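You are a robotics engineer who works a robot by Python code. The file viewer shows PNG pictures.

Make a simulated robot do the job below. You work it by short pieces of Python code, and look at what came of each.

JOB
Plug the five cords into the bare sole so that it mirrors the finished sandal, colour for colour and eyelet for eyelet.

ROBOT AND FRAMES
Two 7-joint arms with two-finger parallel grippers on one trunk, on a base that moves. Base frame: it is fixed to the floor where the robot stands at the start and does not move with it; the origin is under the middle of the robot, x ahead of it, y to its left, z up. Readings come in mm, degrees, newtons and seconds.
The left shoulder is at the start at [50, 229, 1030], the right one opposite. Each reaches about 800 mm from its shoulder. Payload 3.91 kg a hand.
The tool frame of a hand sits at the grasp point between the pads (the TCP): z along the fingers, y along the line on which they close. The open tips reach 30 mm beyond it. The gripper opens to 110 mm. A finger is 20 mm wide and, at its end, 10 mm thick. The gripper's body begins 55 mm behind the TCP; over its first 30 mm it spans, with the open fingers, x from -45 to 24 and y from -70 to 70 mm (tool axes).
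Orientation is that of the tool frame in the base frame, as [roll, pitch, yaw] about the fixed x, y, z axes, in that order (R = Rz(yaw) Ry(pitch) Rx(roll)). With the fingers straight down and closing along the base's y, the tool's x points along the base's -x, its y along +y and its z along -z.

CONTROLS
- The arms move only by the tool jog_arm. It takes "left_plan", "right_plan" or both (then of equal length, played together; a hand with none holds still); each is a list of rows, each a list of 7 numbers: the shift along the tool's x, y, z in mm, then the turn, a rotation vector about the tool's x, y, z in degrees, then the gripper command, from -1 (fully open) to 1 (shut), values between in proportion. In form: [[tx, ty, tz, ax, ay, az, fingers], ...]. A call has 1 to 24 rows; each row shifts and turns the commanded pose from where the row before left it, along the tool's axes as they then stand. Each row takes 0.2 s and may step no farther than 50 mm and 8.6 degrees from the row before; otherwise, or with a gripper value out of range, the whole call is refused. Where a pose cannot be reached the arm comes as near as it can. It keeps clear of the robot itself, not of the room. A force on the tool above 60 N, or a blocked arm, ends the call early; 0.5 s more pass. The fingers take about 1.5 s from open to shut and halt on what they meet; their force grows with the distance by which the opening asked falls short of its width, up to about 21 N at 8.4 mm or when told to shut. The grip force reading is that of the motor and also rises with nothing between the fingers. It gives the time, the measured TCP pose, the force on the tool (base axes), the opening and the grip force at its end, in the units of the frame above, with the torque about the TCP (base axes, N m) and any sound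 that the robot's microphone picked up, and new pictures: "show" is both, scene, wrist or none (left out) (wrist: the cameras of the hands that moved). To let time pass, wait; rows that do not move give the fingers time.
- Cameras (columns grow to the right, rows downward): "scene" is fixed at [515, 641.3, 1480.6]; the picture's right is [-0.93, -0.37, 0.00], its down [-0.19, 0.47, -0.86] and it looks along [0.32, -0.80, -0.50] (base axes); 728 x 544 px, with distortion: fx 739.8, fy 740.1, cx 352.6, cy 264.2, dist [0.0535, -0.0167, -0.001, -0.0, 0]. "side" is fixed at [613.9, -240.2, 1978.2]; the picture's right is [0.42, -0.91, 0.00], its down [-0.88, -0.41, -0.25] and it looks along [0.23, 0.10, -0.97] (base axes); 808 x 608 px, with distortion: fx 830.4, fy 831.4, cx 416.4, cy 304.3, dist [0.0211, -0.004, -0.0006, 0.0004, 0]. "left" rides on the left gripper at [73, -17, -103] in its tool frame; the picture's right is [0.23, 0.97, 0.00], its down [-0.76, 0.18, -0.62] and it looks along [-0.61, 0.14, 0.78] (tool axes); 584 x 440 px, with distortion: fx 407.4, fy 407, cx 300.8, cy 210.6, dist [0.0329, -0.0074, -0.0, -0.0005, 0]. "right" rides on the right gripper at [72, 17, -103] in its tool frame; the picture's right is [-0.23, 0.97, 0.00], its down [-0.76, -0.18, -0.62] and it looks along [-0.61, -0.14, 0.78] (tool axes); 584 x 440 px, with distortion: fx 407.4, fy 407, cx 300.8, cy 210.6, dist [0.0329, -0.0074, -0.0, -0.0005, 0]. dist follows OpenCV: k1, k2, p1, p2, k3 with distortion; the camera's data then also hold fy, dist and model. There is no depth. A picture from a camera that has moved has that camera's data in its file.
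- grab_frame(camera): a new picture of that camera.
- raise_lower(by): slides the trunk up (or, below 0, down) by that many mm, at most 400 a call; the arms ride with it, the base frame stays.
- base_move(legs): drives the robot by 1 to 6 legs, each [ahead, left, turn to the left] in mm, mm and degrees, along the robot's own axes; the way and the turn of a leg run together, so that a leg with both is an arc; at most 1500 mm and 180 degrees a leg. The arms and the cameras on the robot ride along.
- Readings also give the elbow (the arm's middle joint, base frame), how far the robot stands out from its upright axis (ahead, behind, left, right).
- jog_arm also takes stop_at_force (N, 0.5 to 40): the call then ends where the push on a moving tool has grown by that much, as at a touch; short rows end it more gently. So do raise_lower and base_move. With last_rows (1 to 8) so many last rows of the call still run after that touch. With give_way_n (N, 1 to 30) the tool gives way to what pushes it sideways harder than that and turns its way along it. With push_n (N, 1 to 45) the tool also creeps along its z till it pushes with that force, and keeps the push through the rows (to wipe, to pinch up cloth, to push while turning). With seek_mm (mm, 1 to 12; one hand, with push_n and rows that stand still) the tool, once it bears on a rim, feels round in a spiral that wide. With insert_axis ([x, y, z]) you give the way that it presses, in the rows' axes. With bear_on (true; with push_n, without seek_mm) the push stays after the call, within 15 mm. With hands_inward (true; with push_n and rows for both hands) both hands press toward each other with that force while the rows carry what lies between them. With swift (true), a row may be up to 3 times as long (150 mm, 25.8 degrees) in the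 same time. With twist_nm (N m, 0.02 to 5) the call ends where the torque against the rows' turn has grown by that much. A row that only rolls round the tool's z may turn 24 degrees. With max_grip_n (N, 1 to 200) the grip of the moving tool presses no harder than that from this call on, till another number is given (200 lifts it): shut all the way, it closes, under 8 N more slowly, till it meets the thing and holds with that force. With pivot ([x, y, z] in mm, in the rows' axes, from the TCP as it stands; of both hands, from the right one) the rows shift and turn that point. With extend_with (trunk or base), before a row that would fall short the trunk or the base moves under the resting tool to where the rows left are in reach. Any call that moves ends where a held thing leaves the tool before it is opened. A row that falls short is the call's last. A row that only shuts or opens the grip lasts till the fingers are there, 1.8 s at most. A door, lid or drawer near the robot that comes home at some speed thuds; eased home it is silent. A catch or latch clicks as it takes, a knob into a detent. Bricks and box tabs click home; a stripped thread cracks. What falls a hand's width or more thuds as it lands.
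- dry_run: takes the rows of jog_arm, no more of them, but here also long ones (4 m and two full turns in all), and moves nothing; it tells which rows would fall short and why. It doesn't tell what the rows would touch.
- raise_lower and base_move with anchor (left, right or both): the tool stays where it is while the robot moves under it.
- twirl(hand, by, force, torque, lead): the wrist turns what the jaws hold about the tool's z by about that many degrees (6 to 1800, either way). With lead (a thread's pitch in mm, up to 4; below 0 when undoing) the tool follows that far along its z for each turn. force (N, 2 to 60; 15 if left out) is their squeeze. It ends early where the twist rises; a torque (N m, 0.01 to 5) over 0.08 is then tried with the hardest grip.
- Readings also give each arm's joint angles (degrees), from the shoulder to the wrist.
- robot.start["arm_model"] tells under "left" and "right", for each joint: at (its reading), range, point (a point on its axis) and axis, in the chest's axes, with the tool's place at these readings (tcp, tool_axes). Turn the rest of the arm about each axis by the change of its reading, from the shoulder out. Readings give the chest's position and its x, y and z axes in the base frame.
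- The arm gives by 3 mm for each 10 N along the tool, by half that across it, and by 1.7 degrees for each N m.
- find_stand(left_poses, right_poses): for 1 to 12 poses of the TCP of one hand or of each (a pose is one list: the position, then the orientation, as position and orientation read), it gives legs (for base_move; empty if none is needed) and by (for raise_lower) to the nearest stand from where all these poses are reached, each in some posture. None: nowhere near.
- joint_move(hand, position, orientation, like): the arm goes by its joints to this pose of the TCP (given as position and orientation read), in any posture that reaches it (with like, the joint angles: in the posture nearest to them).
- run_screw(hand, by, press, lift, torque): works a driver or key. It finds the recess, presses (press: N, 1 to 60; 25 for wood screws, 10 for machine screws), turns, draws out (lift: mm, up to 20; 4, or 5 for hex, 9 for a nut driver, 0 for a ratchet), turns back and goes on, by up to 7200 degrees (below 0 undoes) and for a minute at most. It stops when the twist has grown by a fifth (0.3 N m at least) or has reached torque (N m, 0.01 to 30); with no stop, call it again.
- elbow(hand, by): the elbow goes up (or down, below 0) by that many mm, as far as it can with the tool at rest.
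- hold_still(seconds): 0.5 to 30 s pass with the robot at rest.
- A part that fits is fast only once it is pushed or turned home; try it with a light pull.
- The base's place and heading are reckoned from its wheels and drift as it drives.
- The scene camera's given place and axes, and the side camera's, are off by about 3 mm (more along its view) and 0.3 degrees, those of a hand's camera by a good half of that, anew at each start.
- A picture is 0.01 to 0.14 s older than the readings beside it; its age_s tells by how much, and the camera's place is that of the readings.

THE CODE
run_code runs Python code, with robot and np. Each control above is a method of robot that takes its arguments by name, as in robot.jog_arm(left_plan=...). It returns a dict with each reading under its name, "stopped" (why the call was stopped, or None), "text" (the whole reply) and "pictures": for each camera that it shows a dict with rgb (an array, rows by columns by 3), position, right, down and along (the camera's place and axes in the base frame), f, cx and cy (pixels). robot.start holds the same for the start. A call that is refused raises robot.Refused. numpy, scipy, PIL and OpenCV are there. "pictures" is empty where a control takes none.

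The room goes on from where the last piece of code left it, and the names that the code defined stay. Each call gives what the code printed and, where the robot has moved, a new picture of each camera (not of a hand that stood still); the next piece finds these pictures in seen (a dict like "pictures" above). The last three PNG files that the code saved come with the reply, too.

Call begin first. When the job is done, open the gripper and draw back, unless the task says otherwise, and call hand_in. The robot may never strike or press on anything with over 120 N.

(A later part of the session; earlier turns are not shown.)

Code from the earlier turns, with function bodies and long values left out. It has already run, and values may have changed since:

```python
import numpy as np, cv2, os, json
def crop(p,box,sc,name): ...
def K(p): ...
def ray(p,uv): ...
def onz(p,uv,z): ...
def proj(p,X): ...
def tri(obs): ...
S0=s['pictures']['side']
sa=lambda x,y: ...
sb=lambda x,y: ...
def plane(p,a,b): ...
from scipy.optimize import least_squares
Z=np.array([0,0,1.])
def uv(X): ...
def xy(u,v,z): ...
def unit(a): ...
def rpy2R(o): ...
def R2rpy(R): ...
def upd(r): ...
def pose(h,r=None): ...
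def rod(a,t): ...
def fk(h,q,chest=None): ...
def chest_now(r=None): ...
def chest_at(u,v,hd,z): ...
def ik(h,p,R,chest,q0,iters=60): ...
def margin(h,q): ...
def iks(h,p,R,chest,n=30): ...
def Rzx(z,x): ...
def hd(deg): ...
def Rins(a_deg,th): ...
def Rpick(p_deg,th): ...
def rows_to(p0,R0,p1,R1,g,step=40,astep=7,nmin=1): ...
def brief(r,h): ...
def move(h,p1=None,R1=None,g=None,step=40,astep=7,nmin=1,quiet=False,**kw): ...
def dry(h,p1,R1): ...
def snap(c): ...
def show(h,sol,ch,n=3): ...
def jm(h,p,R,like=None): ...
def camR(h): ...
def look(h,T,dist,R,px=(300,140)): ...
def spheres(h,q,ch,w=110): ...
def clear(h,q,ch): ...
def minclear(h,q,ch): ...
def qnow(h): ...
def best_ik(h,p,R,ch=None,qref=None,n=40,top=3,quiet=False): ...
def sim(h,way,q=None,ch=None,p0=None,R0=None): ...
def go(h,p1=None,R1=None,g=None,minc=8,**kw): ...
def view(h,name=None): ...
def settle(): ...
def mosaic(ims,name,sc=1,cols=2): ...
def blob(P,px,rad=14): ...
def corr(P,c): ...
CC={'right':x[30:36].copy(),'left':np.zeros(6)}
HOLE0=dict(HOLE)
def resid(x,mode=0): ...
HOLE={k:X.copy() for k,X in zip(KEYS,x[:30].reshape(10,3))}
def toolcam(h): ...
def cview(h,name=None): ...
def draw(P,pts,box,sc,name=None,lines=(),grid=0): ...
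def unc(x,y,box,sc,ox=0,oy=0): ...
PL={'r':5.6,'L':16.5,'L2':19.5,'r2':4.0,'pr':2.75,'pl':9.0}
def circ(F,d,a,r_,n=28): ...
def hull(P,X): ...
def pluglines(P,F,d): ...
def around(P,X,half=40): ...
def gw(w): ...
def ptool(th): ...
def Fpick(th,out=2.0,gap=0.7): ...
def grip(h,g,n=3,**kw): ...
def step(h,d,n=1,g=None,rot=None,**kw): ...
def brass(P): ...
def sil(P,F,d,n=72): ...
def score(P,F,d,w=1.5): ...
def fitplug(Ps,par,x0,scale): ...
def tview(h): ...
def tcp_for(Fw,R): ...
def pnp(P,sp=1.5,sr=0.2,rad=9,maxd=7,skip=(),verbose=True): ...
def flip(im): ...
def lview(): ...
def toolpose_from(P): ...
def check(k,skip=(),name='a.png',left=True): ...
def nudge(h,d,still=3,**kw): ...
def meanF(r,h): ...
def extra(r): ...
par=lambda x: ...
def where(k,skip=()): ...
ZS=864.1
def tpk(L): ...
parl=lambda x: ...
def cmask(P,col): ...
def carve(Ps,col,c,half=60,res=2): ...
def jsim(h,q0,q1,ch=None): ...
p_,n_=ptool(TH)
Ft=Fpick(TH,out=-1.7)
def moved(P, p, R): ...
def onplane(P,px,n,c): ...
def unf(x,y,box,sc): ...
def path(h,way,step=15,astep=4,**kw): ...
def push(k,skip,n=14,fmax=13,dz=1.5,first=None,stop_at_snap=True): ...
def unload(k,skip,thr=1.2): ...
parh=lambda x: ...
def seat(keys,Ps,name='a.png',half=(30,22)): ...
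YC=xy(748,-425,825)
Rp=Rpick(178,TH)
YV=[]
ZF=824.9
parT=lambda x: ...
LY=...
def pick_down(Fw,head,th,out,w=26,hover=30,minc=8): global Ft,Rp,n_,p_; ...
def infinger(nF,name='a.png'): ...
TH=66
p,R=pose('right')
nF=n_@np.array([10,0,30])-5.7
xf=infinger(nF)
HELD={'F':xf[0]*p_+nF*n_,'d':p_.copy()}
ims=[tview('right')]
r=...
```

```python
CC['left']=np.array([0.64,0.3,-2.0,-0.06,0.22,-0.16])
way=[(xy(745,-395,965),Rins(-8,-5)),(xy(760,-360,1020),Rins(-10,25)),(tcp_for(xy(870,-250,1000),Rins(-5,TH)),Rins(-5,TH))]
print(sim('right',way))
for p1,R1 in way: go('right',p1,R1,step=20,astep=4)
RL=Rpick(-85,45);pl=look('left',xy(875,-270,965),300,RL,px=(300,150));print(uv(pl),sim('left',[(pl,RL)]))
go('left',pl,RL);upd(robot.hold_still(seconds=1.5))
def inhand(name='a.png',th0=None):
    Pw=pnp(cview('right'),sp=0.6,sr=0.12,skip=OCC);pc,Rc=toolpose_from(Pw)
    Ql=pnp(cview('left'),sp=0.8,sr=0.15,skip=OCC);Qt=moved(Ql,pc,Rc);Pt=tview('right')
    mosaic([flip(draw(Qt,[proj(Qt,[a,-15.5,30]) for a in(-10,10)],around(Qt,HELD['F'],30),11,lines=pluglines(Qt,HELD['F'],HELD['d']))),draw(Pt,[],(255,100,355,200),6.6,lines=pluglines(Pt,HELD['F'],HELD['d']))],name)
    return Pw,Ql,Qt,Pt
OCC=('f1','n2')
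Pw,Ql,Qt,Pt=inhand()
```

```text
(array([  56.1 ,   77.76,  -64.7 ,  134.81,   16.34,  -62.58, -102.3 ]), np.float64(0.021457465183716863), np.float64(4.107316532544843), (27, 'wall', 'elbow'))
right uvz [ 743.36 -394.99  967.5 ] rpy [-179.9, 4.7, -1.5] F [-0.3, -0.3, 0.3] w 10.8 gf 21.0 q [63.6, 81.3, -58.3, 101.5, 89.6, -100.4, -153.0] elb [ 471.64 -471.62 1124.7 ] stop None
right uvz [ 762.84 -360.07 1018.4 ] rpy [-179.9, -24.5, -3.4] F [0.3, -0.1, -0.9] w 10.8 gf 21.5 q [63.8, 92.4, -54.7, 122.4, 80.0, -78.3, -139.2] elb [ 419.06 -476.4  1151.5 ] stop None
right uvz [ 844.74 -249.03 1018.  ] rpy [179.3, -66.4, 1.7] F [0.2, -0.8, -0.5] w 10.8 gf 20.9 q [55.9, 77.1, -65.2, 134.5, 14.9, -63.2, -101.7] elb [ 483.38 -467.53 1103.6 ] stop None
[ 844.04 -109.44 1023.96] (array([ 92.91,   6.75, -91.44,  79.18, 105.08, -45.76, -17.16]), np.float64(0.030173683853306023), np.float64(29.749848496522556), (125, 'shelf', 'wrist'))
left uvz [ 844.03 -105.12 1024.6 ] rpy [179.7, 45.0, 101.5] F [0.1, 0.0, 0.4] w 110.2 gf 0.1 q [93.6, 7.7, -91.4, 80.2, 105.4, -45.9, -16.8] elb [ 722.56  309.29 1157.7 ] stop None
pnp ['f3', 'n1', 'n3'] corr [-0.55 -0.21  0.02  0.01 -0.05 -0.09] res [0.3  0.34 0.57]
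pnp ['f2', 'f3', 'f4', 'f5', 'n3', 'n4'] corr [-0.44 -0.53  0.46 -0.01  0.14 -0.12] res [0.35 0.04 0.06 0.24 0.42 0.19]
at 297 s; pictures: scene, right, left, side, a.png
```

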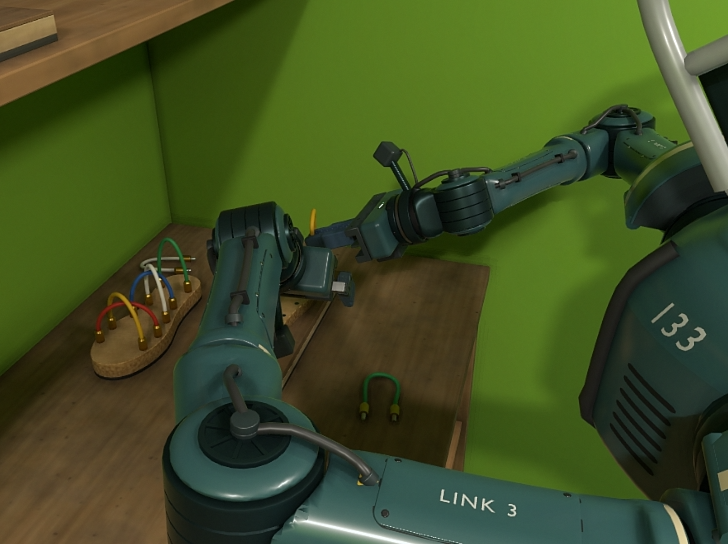

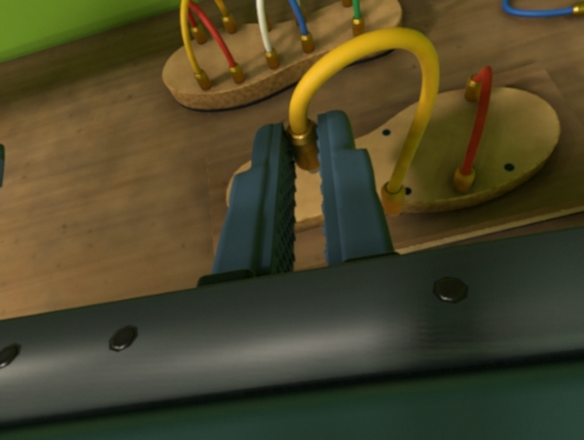

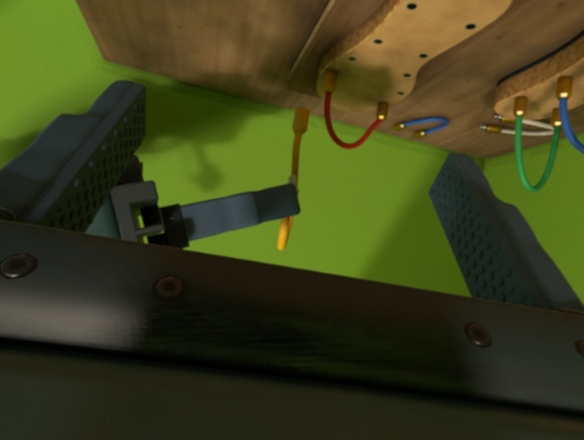

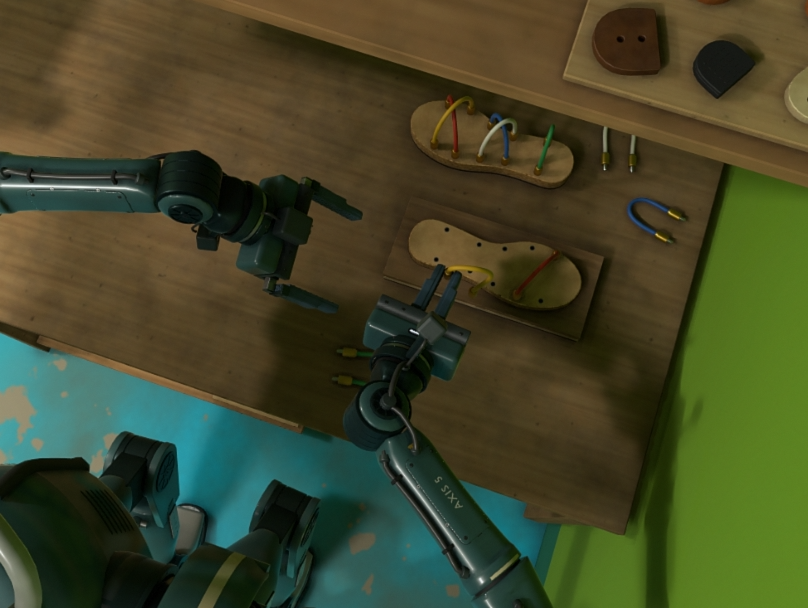

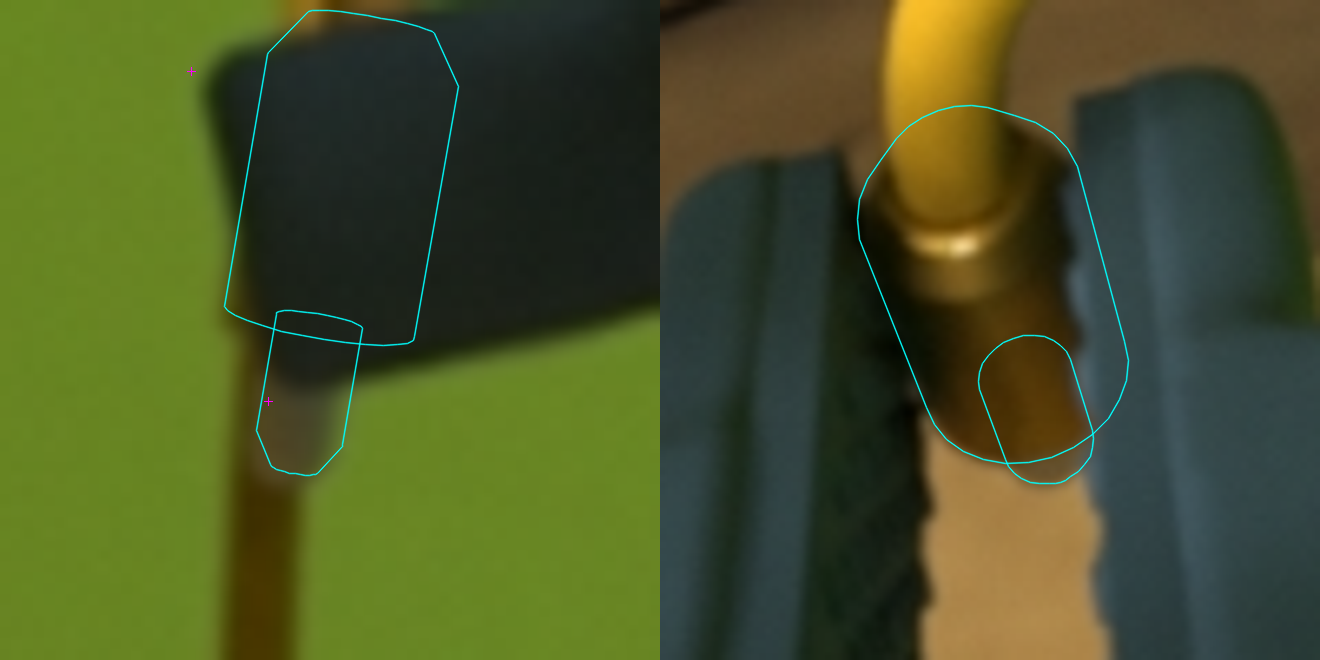

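```python
HELD={'F':19.5*p_+(nF+0.35)*n_,'d':p_.copy()}
pc,Rc=toolpose_from(Pw);Fw=pc+Rc@HELD['F']
Xf,e=tri([(Ql,(301,121)),(Pw,(394,201))]);print('free barrel centre - held F',uv(Xf-Fw),e)
def sole_shift():
    Sn=snap('side');A=[];B=[]
    for k,X in HOLE0.items():
        if k in OCC: continue
        a=blob(S0,proj(S0,X),6);b=blob(Sn,proj(S0,X),6)
        if a is not None and b is not None: A.append(onz(S0,a[0],863.4));B.append(onz(S0,b[0],863.4));print(k,uv(B[-1]-A[-1])[:2],end='; ')
    print()
sole_shift()
# outline of the sole from the start picture
im=S0['rgb'].astype(float);m=((im[...,0]>105)).astype(np.uint8);n,lab=cv2.connectedComponents(m);c=np.round(proj(S0,HOLE0['n3']*0.5+HOLE0['f3']*0.5)).astype(int)
ct=max(cv2.findContours((lab==lab[c[1],c[0]]).astype(np.uint8),cv2.RETR_EXTERNAL,cv2.CHAIN_APPROX_NONE)[0],key=len)[:,0,:]
OUT=np.array([uv(onz(S0,q,863.4)+[0.5,3.7,0])[:2] for q in ct.astype(float)])
for v in range(-440,-160,15):
    mm=np.abs(OUT[:,1]-v)<1.5
    if mm.any(): print(v,OUT[mm,0].min().round(),OUT[mm,0].max().round(),end=' | ')
print();print({k:uv(X)[:2].round(1).tolist() for k,X in HOLE.items()})
Xa,e=tri([(Ql,(347,146)),(Pw,(487,75))]);print('red top',uv(Xa),e)
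```

```text
free barrel centre - held F [  5.35 -33.61 -61.06] 1.5113108406520555
f2 [-0.73  0.51]; f3 [-0.46  0.5 ]; f4 [-0.27  0.62]; f5 [0.17 0.5 ]; n5 [0.21 0.93]; 
-410 922.0 977.0 | -395 911.0 985.0 | -380 907.0 990.0 | -365 903.0 992.0 | -350 901.0 993.0 | -335 901.0 990.0 | -320 903.0 985.0 | -305 907.0 977.0 | -290 911.0 974.0 | -275 914.0 973.0 | -260 916.0 975.0 | -245 916.0 977.0 | -230 916.0 979.0 | -215 916.0 980.0 | -200 916.0 980.0 | -185 922.0 974.0 | 
{'f1': [984.5, -377.6], 'f2': [986.3, -343.5], 'f3': [972.7, -307.2], 'f4': [967.1, -271.0], 'f5': [973.7, -220.9], 'n1': [916.3, -377.1], 'n2': [912.1, -342.9], 'n3': [918.2, -306.8], 'n4': [926.0, -270.7], 'n5': [926.7, -220.5]}
red top [ 946.55 -362.52  925.25] 1.169160733835586
at 297 s; pictures: none, as the robot has not moved
```

```python
def xform(du,dv,dth):
    global HOLE
    c=np.mean(list(HOLE.values()),0);Rz=rod(Z,np.radians(dth));HOLE={k:Rz@(X-c)+c+xy(du,dv,0) for k,X in HOLE.items()}
xform(-0.45,0.6,-0.43)
go('left',xy(770,90,1090),Rpick(-60,50))
Ri=Rins(-60,TH)
T=xy(926,-403,ZS)
off=pose('right')[1].T@(Xf-Fw-19*Z)   # hanging tip from F, tool axes
Ftouch=T-Ri@off;print(uv(Ftouch),Ftouch[2]-ZS)
way=[(tcp_for(xy(900,-300,1030),Rins(-40,TH)),Rins(-40,TH)),(tcp_for(Ftouch+[0,0,80],Ri),Ri),(tcp_for(Ftouch+[0,0,15],Ri),Ri)]
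print(sim('right',way+[(tcp_for(HOLE['f2']+[0,0,4],Ri),Ri)]))
for p1,R1 in way: go('right',p1,R1,step=12,astep=3)
upd(robot.hold_still(seconds=2))
P=pnp(cview('right'),sp=0.6,sr=0.12,skip=OCC);Sd=snap('side');Ql=pnp(cview('left'),sp=0.8,sr=0.15,skip=OCC)
mosaic([draw(P,[proj(P,T)],(230,20,500,260),2.6),draw(Sd,[proj(Sd,T-[0.5,3.7,0.7])],(480,220,620,345),5)],'a.png')
```

```text
left uvz [ 770.41   87.95 1088.2 ] rpy [-179.7, 39.9, 126.7] F [0.2, -0.2, 0.1] w 110.2 gf 0.0 q [113.1, 43.1, -96.5, 123.8, 93.2, -51.6, 25.8] elb [ 639.31  485.85 1232.7 ] stop None
[ 950.08 -379.59  944.35] 80.25162505355206
(array([ 59.79,  35.76, -73.71,  75.51,   1.92, -93.45, -79.56]), np.float64(0.007370268326793855), np.float64(10.169278676781829), (5, 'sole', 'body'))
right uvz [ 880.55 -281.89 1050.2 ] rpy [-179.1, -66.1, -34.3] F [0.4, -0.1, 0.4] w 10.8 gf 20.4 q [67.3, 56.7, -66.0, 120.9, 14.2, -103.5, -95.0] elb [ 584.24 -418.83 1079.1 ] stop None
right uvz [ 936.84 -358.46 1043.2 ] rpy [-180.0, -65.9, -53.2] F [-0.7, 0.1, 0.4] w 10.8 gf 21.4 q [70.0, 49.2, -66.1, 95.5, 10.3, -104.6, -94.0] elb [ 618.3  -392.01 1075.2 ] stop None
right uvz [ 936.1  -357.06  979.1 ] rpy [-179.9, -65.9, -53.7] F [0.3, -0.4, -0.1] w 10.8 gf 20.5 q [63.6, 48.2, -68.3, 93.2, 6.9, -101.0, -87.5] elb [ 612.92 -388.88 1049.8 ] stop None
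no eyelets
pnp ['f5', 'n5'] corr [-0.26  0.09 -0.02 -0.03 -0.08 -0.02] res [0.04 0.06]
at 308 s; pictures: scene, right, left, side, a.png
```

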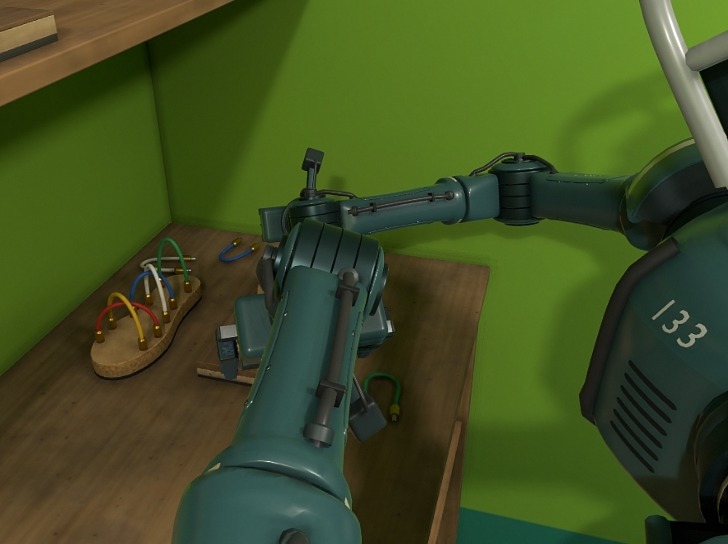

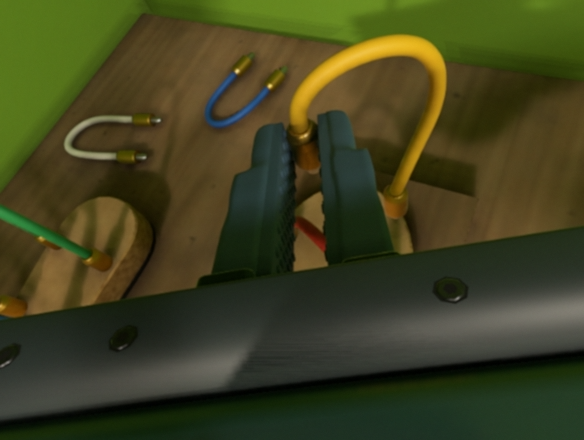

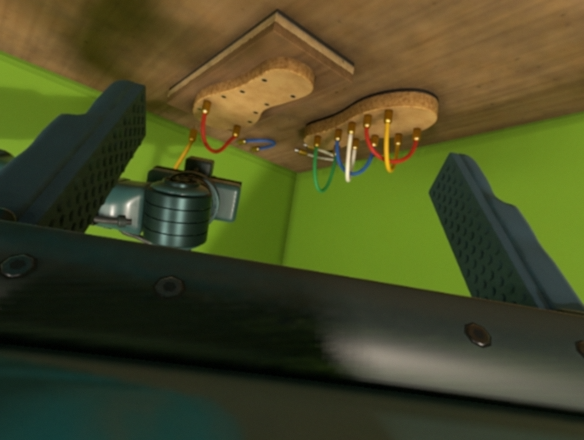

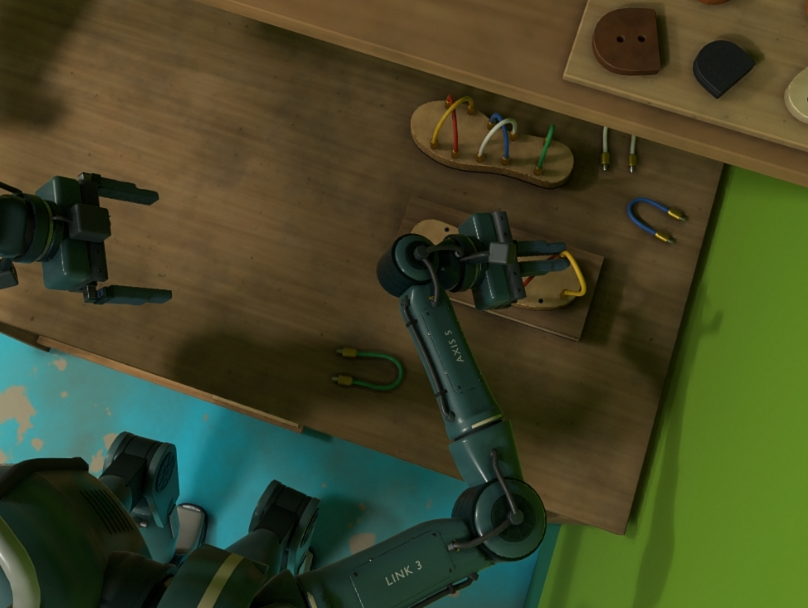

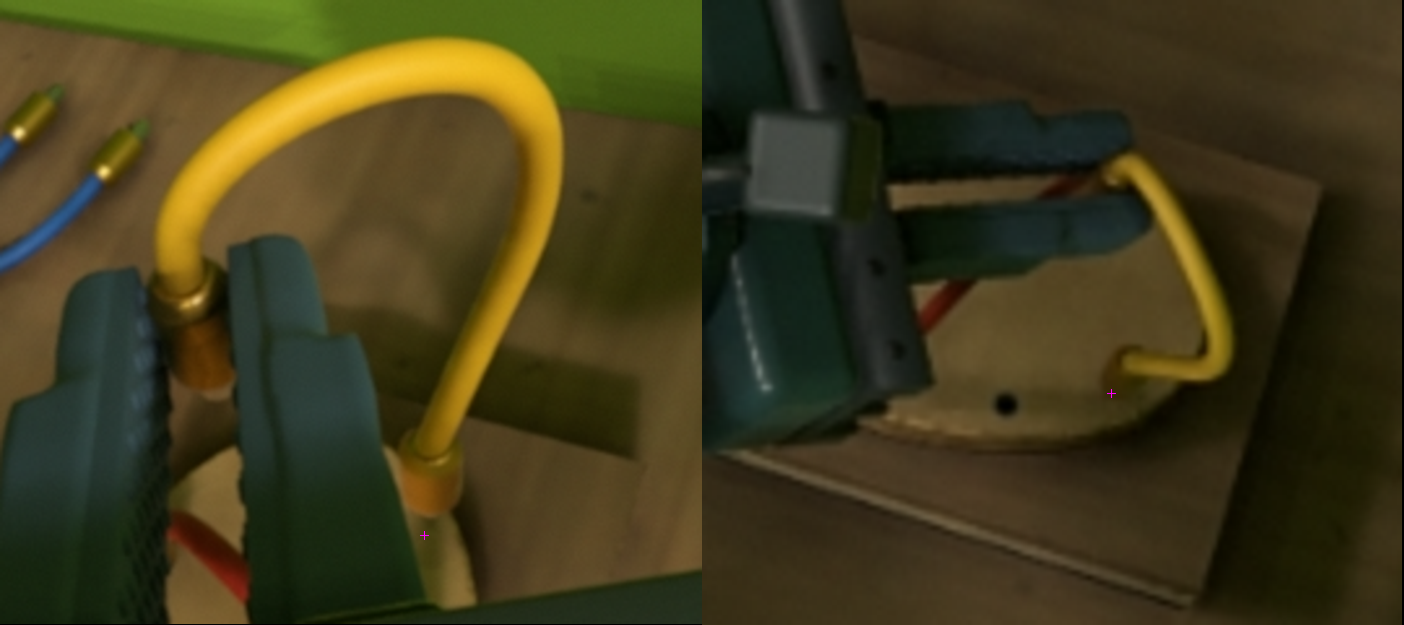

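```python
OFFS=np.array([0.5,3.7,0.7])
def side():
    Sd=dict(snap('side'));Sd['position']=np.array(Sd['position'])+OFFS;return Sd
Sd=side();Xf2,e=tri([(P,(395.5,205)),(Sd,(562.8,293.5))]);print('free centre',uv(Xf2),Xf2[2]-ZS,e)
def goF(u,v,h,R,step=4,**kw): return go('right',tcp_for(xy(u,v,ZS+h),R),R,step=step,quiet=True,**kw)
ims=[]
for (u,v,h) in [(951,-379,77),(962,-371,73),(972,-362,68),(981,-351,62),(986,-344,45),(986,-343,25)]:
    goF(u,v,h,Ri);settle()
    ims.append(np.hstack([draw(tview('right'),[],(250,0,510,250),1.6),draw(side(),[],(500,220,610,320),4)]))
mosaic(ims,'a.png')
```

```text
free centre [ 923.08 -400.35  896.61] 32.514176669264316 0.0849337803996699
at 319 s; pictures: scene, right, side, a.png
```

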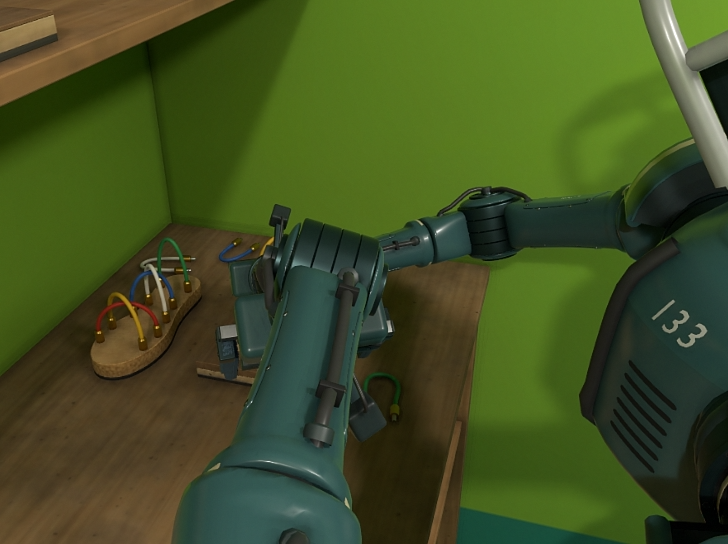

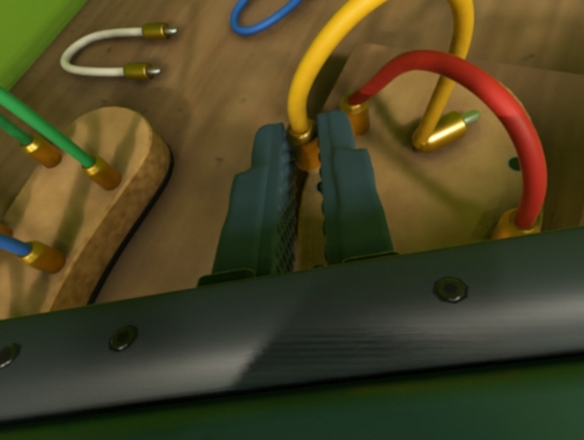

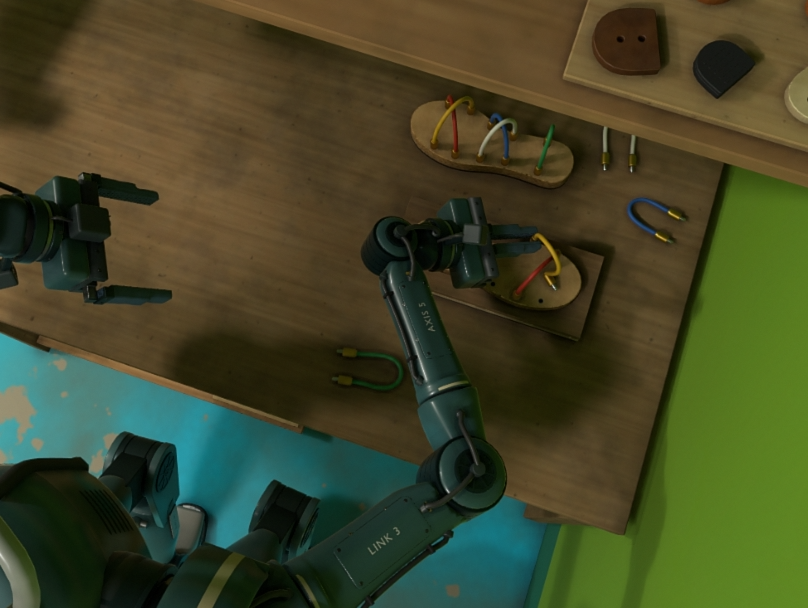

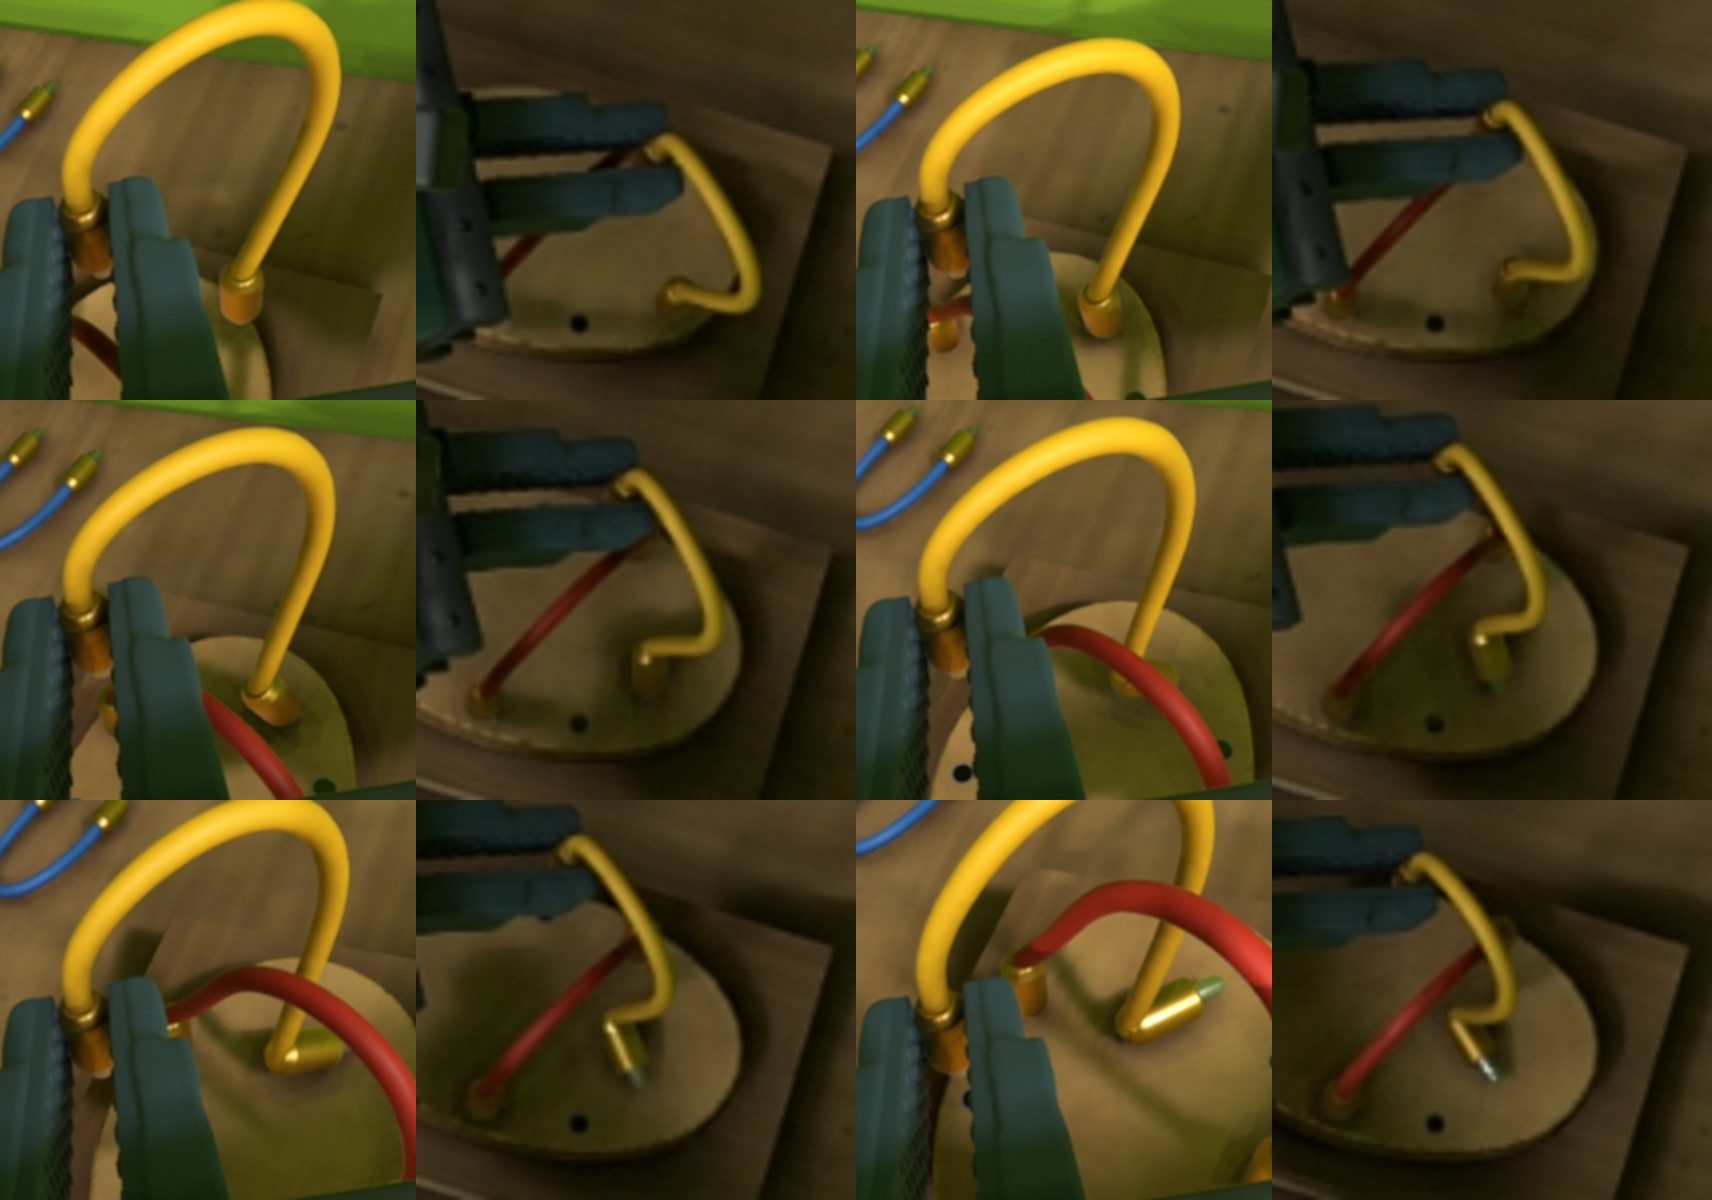

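```python
go('right',tcp_for(HOLE['f2']+[0,0,16],Ri),Ri,step=4,minc=3);settle()
def check2(k,skip=(),name='a.png'):
    P=pnp(cview('right'),sp=0.6,sr=0.1,skip=tuple(skip)+(k,));p,R=toolpose_from(P)
    Fw=p+R@HELD['F'];dw=R@HELD['d'];tip=Fw+PL['pl']*dw
    print('tip-hole uvz',uv(tip-HOLE[k]),'axis',uv(dw))
    ring=lambda Q,X:[(a,b) for a,b in zip(proj(Q,circ(X,Z,0,3.3,16)),np.roll(proj(Q,circ(X,Z,0,3.3,16)),1,0))]
    L=pluglines(P,Fw,dw)+[(proj(P,HOLE[k]),proj(P,HOLE[k]+[0,0,12]))]
    for kk in HOLE: L+= pluglines(P,HOLE[kk],-Z) if kk in OCC else ring(P,HOLE[kk])
    mosaic([draw(P,[],around(P,tip,40),8,lines=L),draw(P,[],(180,30,560,280),2.4,lines=L)],name);return tip-HOLE[k],P
e,P=check2('f2',OCC)
```

```text
right uvz [ 972.44 -321.65  899.6 ] rpy [179.8, -65.8, -53.3] F [0.5, -0.4, -0.4] w 10.8 gf 21.1 q [59.8, 36.2, -71.6, 77.0, 1.5, -94.7, -81.6] elb [ 639.56 -340.59 1014.7 ] stop None
pnp ['n1'] corr [-0.01  0.23  0.03 -0.02 -0.    0.01] res [0.01]
tip-hole uvz [ 0.17 -0.58  6.63] axis [-0.  0. -1.]
at 321 s; pictures: scene, right, side, a.png
```

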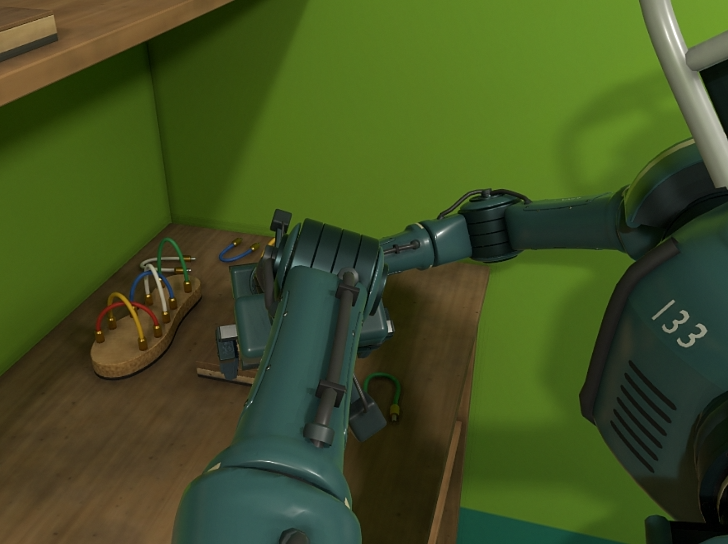

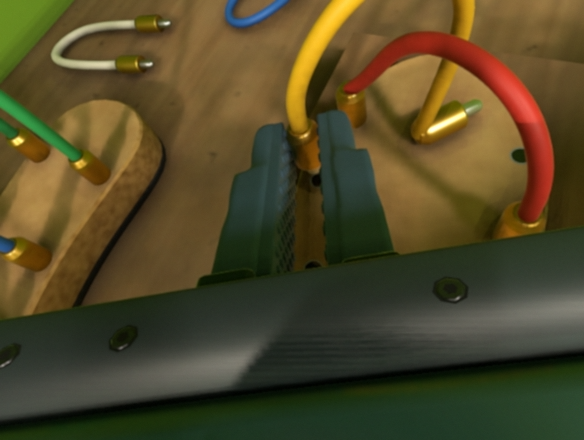

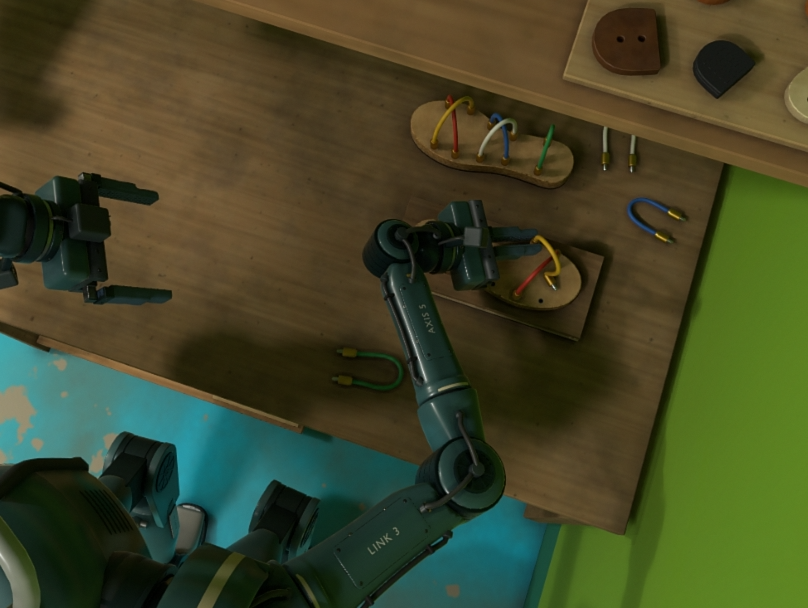

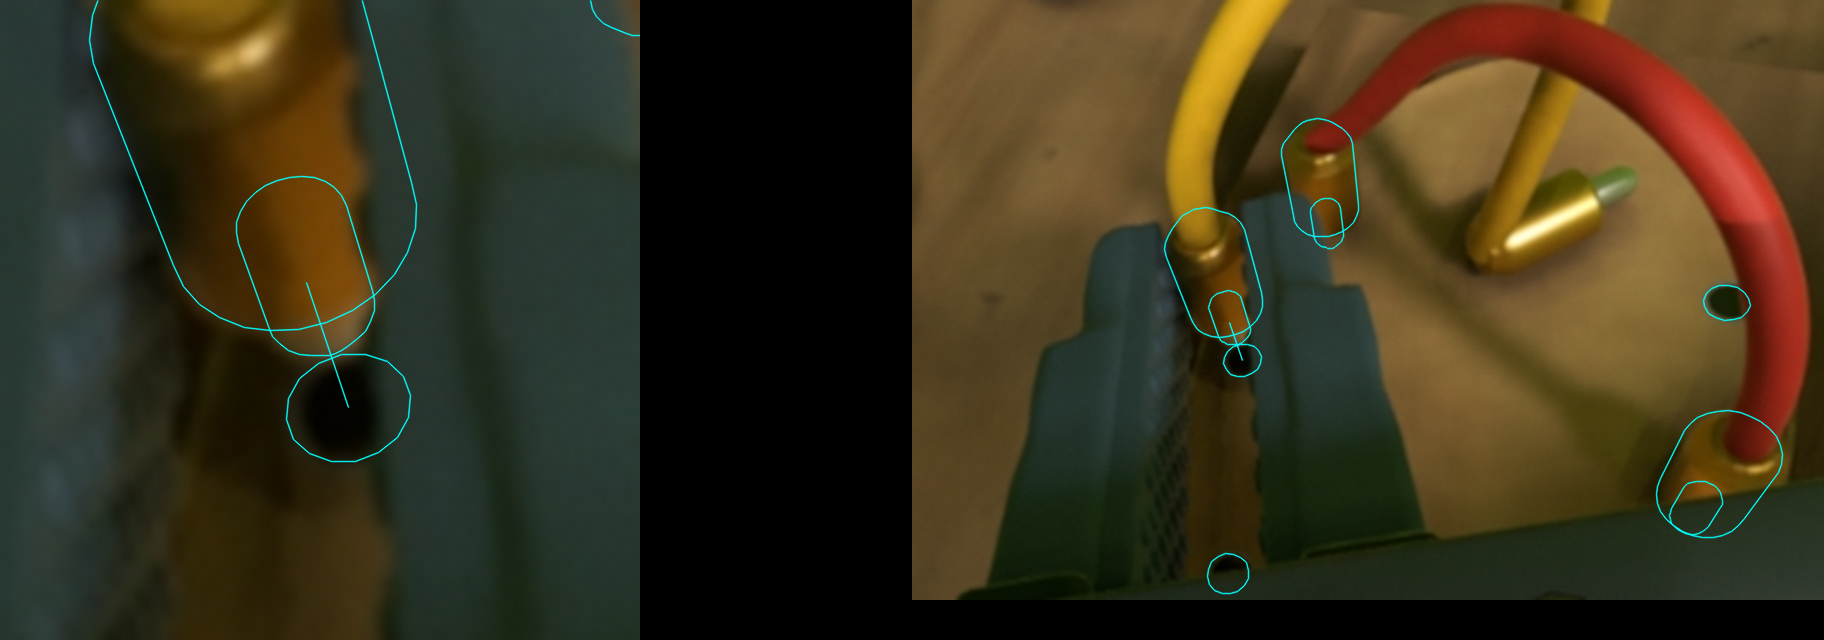

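```python
def where(k,skip=()):
    P=pnp(cview('right'),sp=0.6,sr=0.1,skip=tuple(skip)+(k,),verbose=False);pc,Rc=toolpose_from(P);return pc+Rc@HELD['F']-HOLE[k],P
got=push('f2',OCC,n=14,fmax=8.8,first=xy(-0.2,0.5,-4.5))
e,P=check2('f2',OCC)
```

```text
0 F-hole [ 0.79 -0.33 11.27] force [-0.24 -0.19 -0.16] 10.8 20.8 [] 
1 F-hole [ 0.68 -0.35 10.12] force [ 0.28 -0.07 -0.26] 10.8 20.7 [] 
no eyelets
2 F-hole [-0.82 -0.91  8.73] force [-0.28 -0.28  0.53] 10.8 20.7 [] 
3 F-hole [-0.02  0.05  7.98] force [-1.51 -0.52  2.26] 10.8 21.1 [] 
4 F-hole [-0.13  0.09  7.52] force [-0.55 -0.67  3.27] 10.8 20.6 [] 
5 F-hole [-0.03  0.38  7.4 ] force [-0.44 -0.56  4.28] 10.8 21.3 [] 
6 F-hole [-0.03 -0.4   5.74] force [-0.82 -0.51  5.78] 10.8 20.9 [] 
7 F-hole [-0.06 -0.01  5.48] force [-1.21 -0.47  7.6 ] 10.8 21.1 [] 
no eyelets
8 F-hole [ 0.55 -1.6   5.82] force [-1.25 -0.9   9.46] 10.8 20.9 [] 
no eyelets
tip-hole uvz [ 0.64 -1.71 -3.68] axis [ 0.01 -0.01 -1.  ]
at 329 s; pictures: scene, right, side, a.png
```

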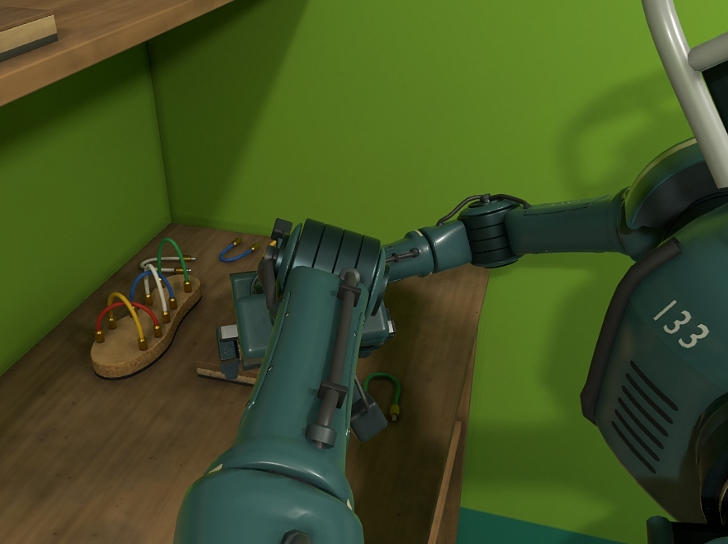

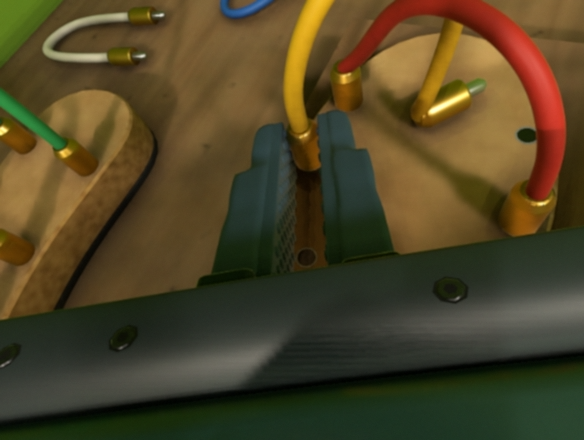

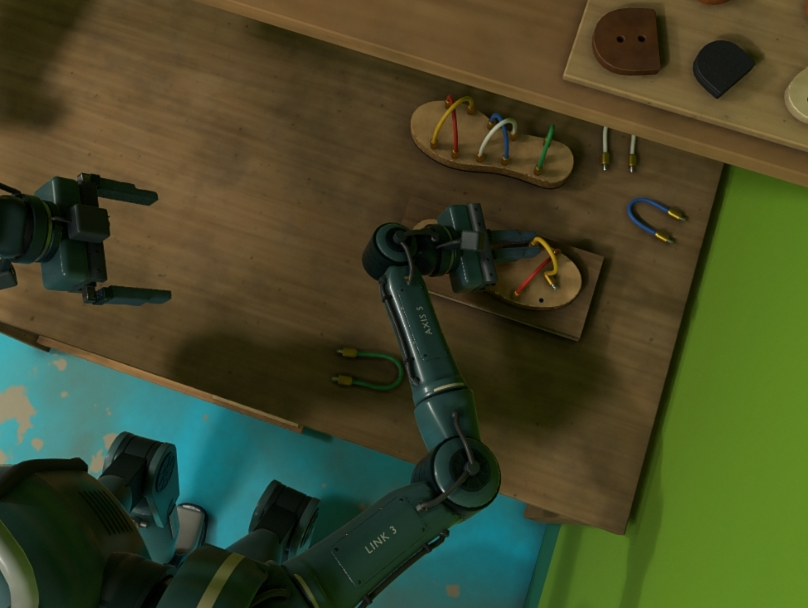

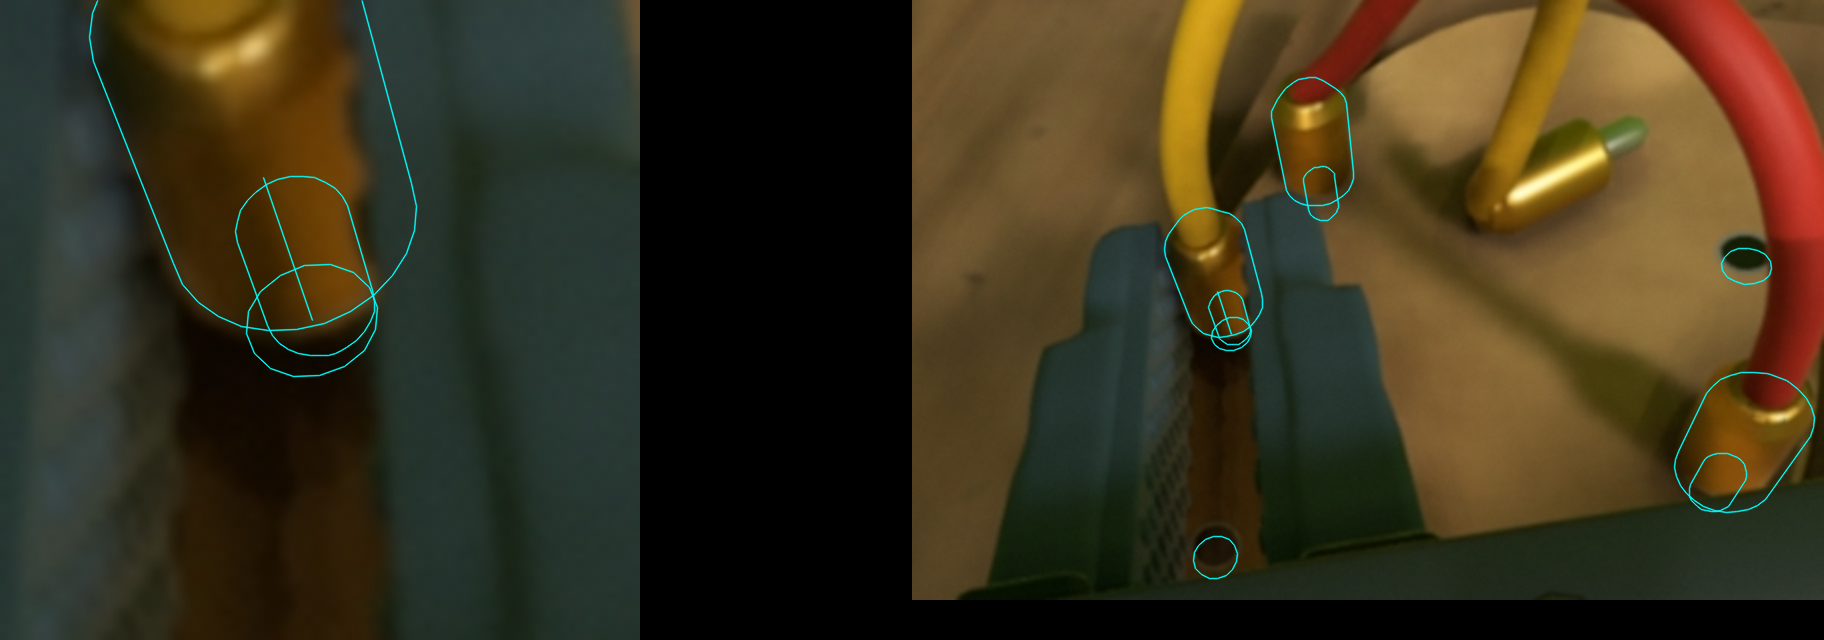

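```python
def blob(P,px,rad=14):
    g=P['rgb'].astype(float)[:,:,0]
    x,y=int(round(px[0])),int(round(px[1]))
    if x<rad or y<rad or x>=g.shape[1]-rad or y>=g.shape[0]-rad: return None
    w=g[y-rad:y+rad+1,x-rad:x+rad+1];bg=np.percentile(w,65);lo=w[rad//3:-(rad//3),rad//3:-(rad//3)].min()
    if lo>0.5*bg or bg<45: return None
    m=(w<(bg+lo)/2).astype(np.uint8);n,lab,st,ce=cv2.connectedComponentsWithStats(m)
    c=[i for i in range(1,n) if st[i,0]>0 and st[i,1]>0 and st[i,0]+st[i,2]<2*rad+1 and st[i,1]+st[i,3]<2*rad+1 and st[i,4]>6]
    if not c: return None
    i=min(c,key=lambda i:np.hypot(*(ce[i]-rad)))
    mm=cv2.dilate((lab==i).astype(np.uint8),np.ones((3,3),np.uint8))
    W=np.clip((0.75*bg+0.25*lo-w)/(0.5*(bg-lo)),0,1)*mm
    yy,xx=np.mgrid[:2*rad+1,:2*rad+1]
    return np.array([x-rad+(W*xx).sum()/W.sum(),y-rad+(W*yy).sum()/W.sum()]),W.sum()
def eyelets(P,skip=()):
    ob=[]
    for k,X in HOLE.items():
        if k in skip: continue
        if (X-P['position'])@P['along']<30: continue
        pr=proj(P,X)
        if not(0<pr[0]<P['rgb'].shape[1] and 0<pr[1]<P['rgb'].shape[0]): continue
        rg=proj(P,circ(X,Z,0,3.15,16));ar=cv2.contourArea(rg.astype(np.float32));rp=np.linalg.norm(rg-pr,axis=1).max()
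        for rad in (int(1.5*rp+3),int(2*rp+5)):
            b=blob(P,pr,rad)
            if b is not None and np.linalg.norm(b[0]-pr)<1.1*rp+2 and 0.72<b[1]/ar<1.4: ob.append((k,X,b[0]));break
    return ob
def pnp(P,sp=1.5,sr=0.2,skip=(),verbose=True):
    ob=eyelets(P,skip)
    if not ob:
        P['n']=0
        if verbose: print('no eyelets')
        return P
    X=np.array([o[1] for o in ob]);q=np.array([o[2] for o in ob])
    f=lambda e:np.r_[((proj(corr(P,e),X)-q)/0.3).ravel(),e[:3]/sp,e[3:]/sr]
    r=least_squares(f,np.zeros(6),loss='soft_l1');Q=corr(P,r.x)
    if verbose: print('pnp',[o[0] for o in ob],'corr',r.x,'res',np.linalg.norm(np.atleast_2d(proj(Q,X)-q),axis=1))
    Q['e']=r.x;Q['n']=len(ob);return Q
push('f2',OCC,n=1,dz=1.3)
e,P=where('f2',OCC);print(P['n'])
unload('f2',OCC,1.5)
r=grip('right',gw(17.5),3)
def set_press(th,inside=3.0):
    global HELD
    p_,n_=ptool(th);B=np.array([-10,0,30.]);HELD={'F':B-inside*np.array([0,0,1.]),'d':p_}   # a point of the finger's lower edge
p,R=pose('right');go('right',p+[0,0,22],R,step=5,minc=0)
set_press(73,5.0);Ri=Rins(-60,73)
go('right',tcp_for(HOLE['f2']+[0,0,26],Ri),Ri,step=4,astep=2,minc=0);settle()
e,P=where('f2',OCC);print(uv(e),P['n'])
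k='f2';parh=lambda x:(HOLE[k]+np.array([0,0,x[0]]),unit([np.radians(x[1]),np.radians(x[2]),-1]))
x,sc_=fitplug([P],parh,[3.5,0,0],[0.5,1.5,1.5]);print(x,sc_)
draw(P,[],around(P,HOLE[k]+[0,0,18],55),7,'a.png',lines=pluglines(P,*parh(x)));
```

```text
0 F-hole [ 0.09 -1.45  5.41] force [-1.15 -1.31  9.73] 10.8 20.9 [] 
0
up [ 0.15 -1.48  5.36] [-0.91 -1.33  8.6 ] []
up [ 0.6 -1.2  5.5] [-0.6  -1.24  6.08] []
up [ 0.09 -0.26  4.89] [-1.36 -0.92  2.79] []
up [ 0.64 -0.75  5.68] [ 0.1  -0.46 -0.75] []
right uvz [ 973.44 -320.86  889.6 ] rpy [179.8, -66.2, -53.5] F [-0.7, 0.0, -0.1] w 17.8 gf 0.0 q [58.9, 35.5, -71.8, 75.5, 0.8, -93.8, -80.7] elb [ 639.27 -335.12 1012.5 ] stop None
right uvz [ 972.93 -320.    911.7 ] rpy [179.7, -66.2, -53.4] F [0.5, 0.2, -0.1] w 17.8 gf 0.2 q [60.5, 36.5, -71.0, 78.1, 1.7, -95.8, -82.8] elb [ 638.12 -336.4  1019.1 ] stop None
right uvz [ 974.32 -325.49  907.3 ] rpy [-179.1, -73.0, -54.0] F [-0.6, -0.4, 0.4] w 17.8 gf 0.0 q [59.6, 36.1, -74.2, 76.2, -5.0, -94.8, -79.3] elb [ 637.29 -336.61 1012.7 ] stop None
[-0.43 -0.66 26.29] 0
[ 5.89 -0.8  -3.24] 40.08853423772776
at 337 s; pictures: scene, right, side, a.png
```

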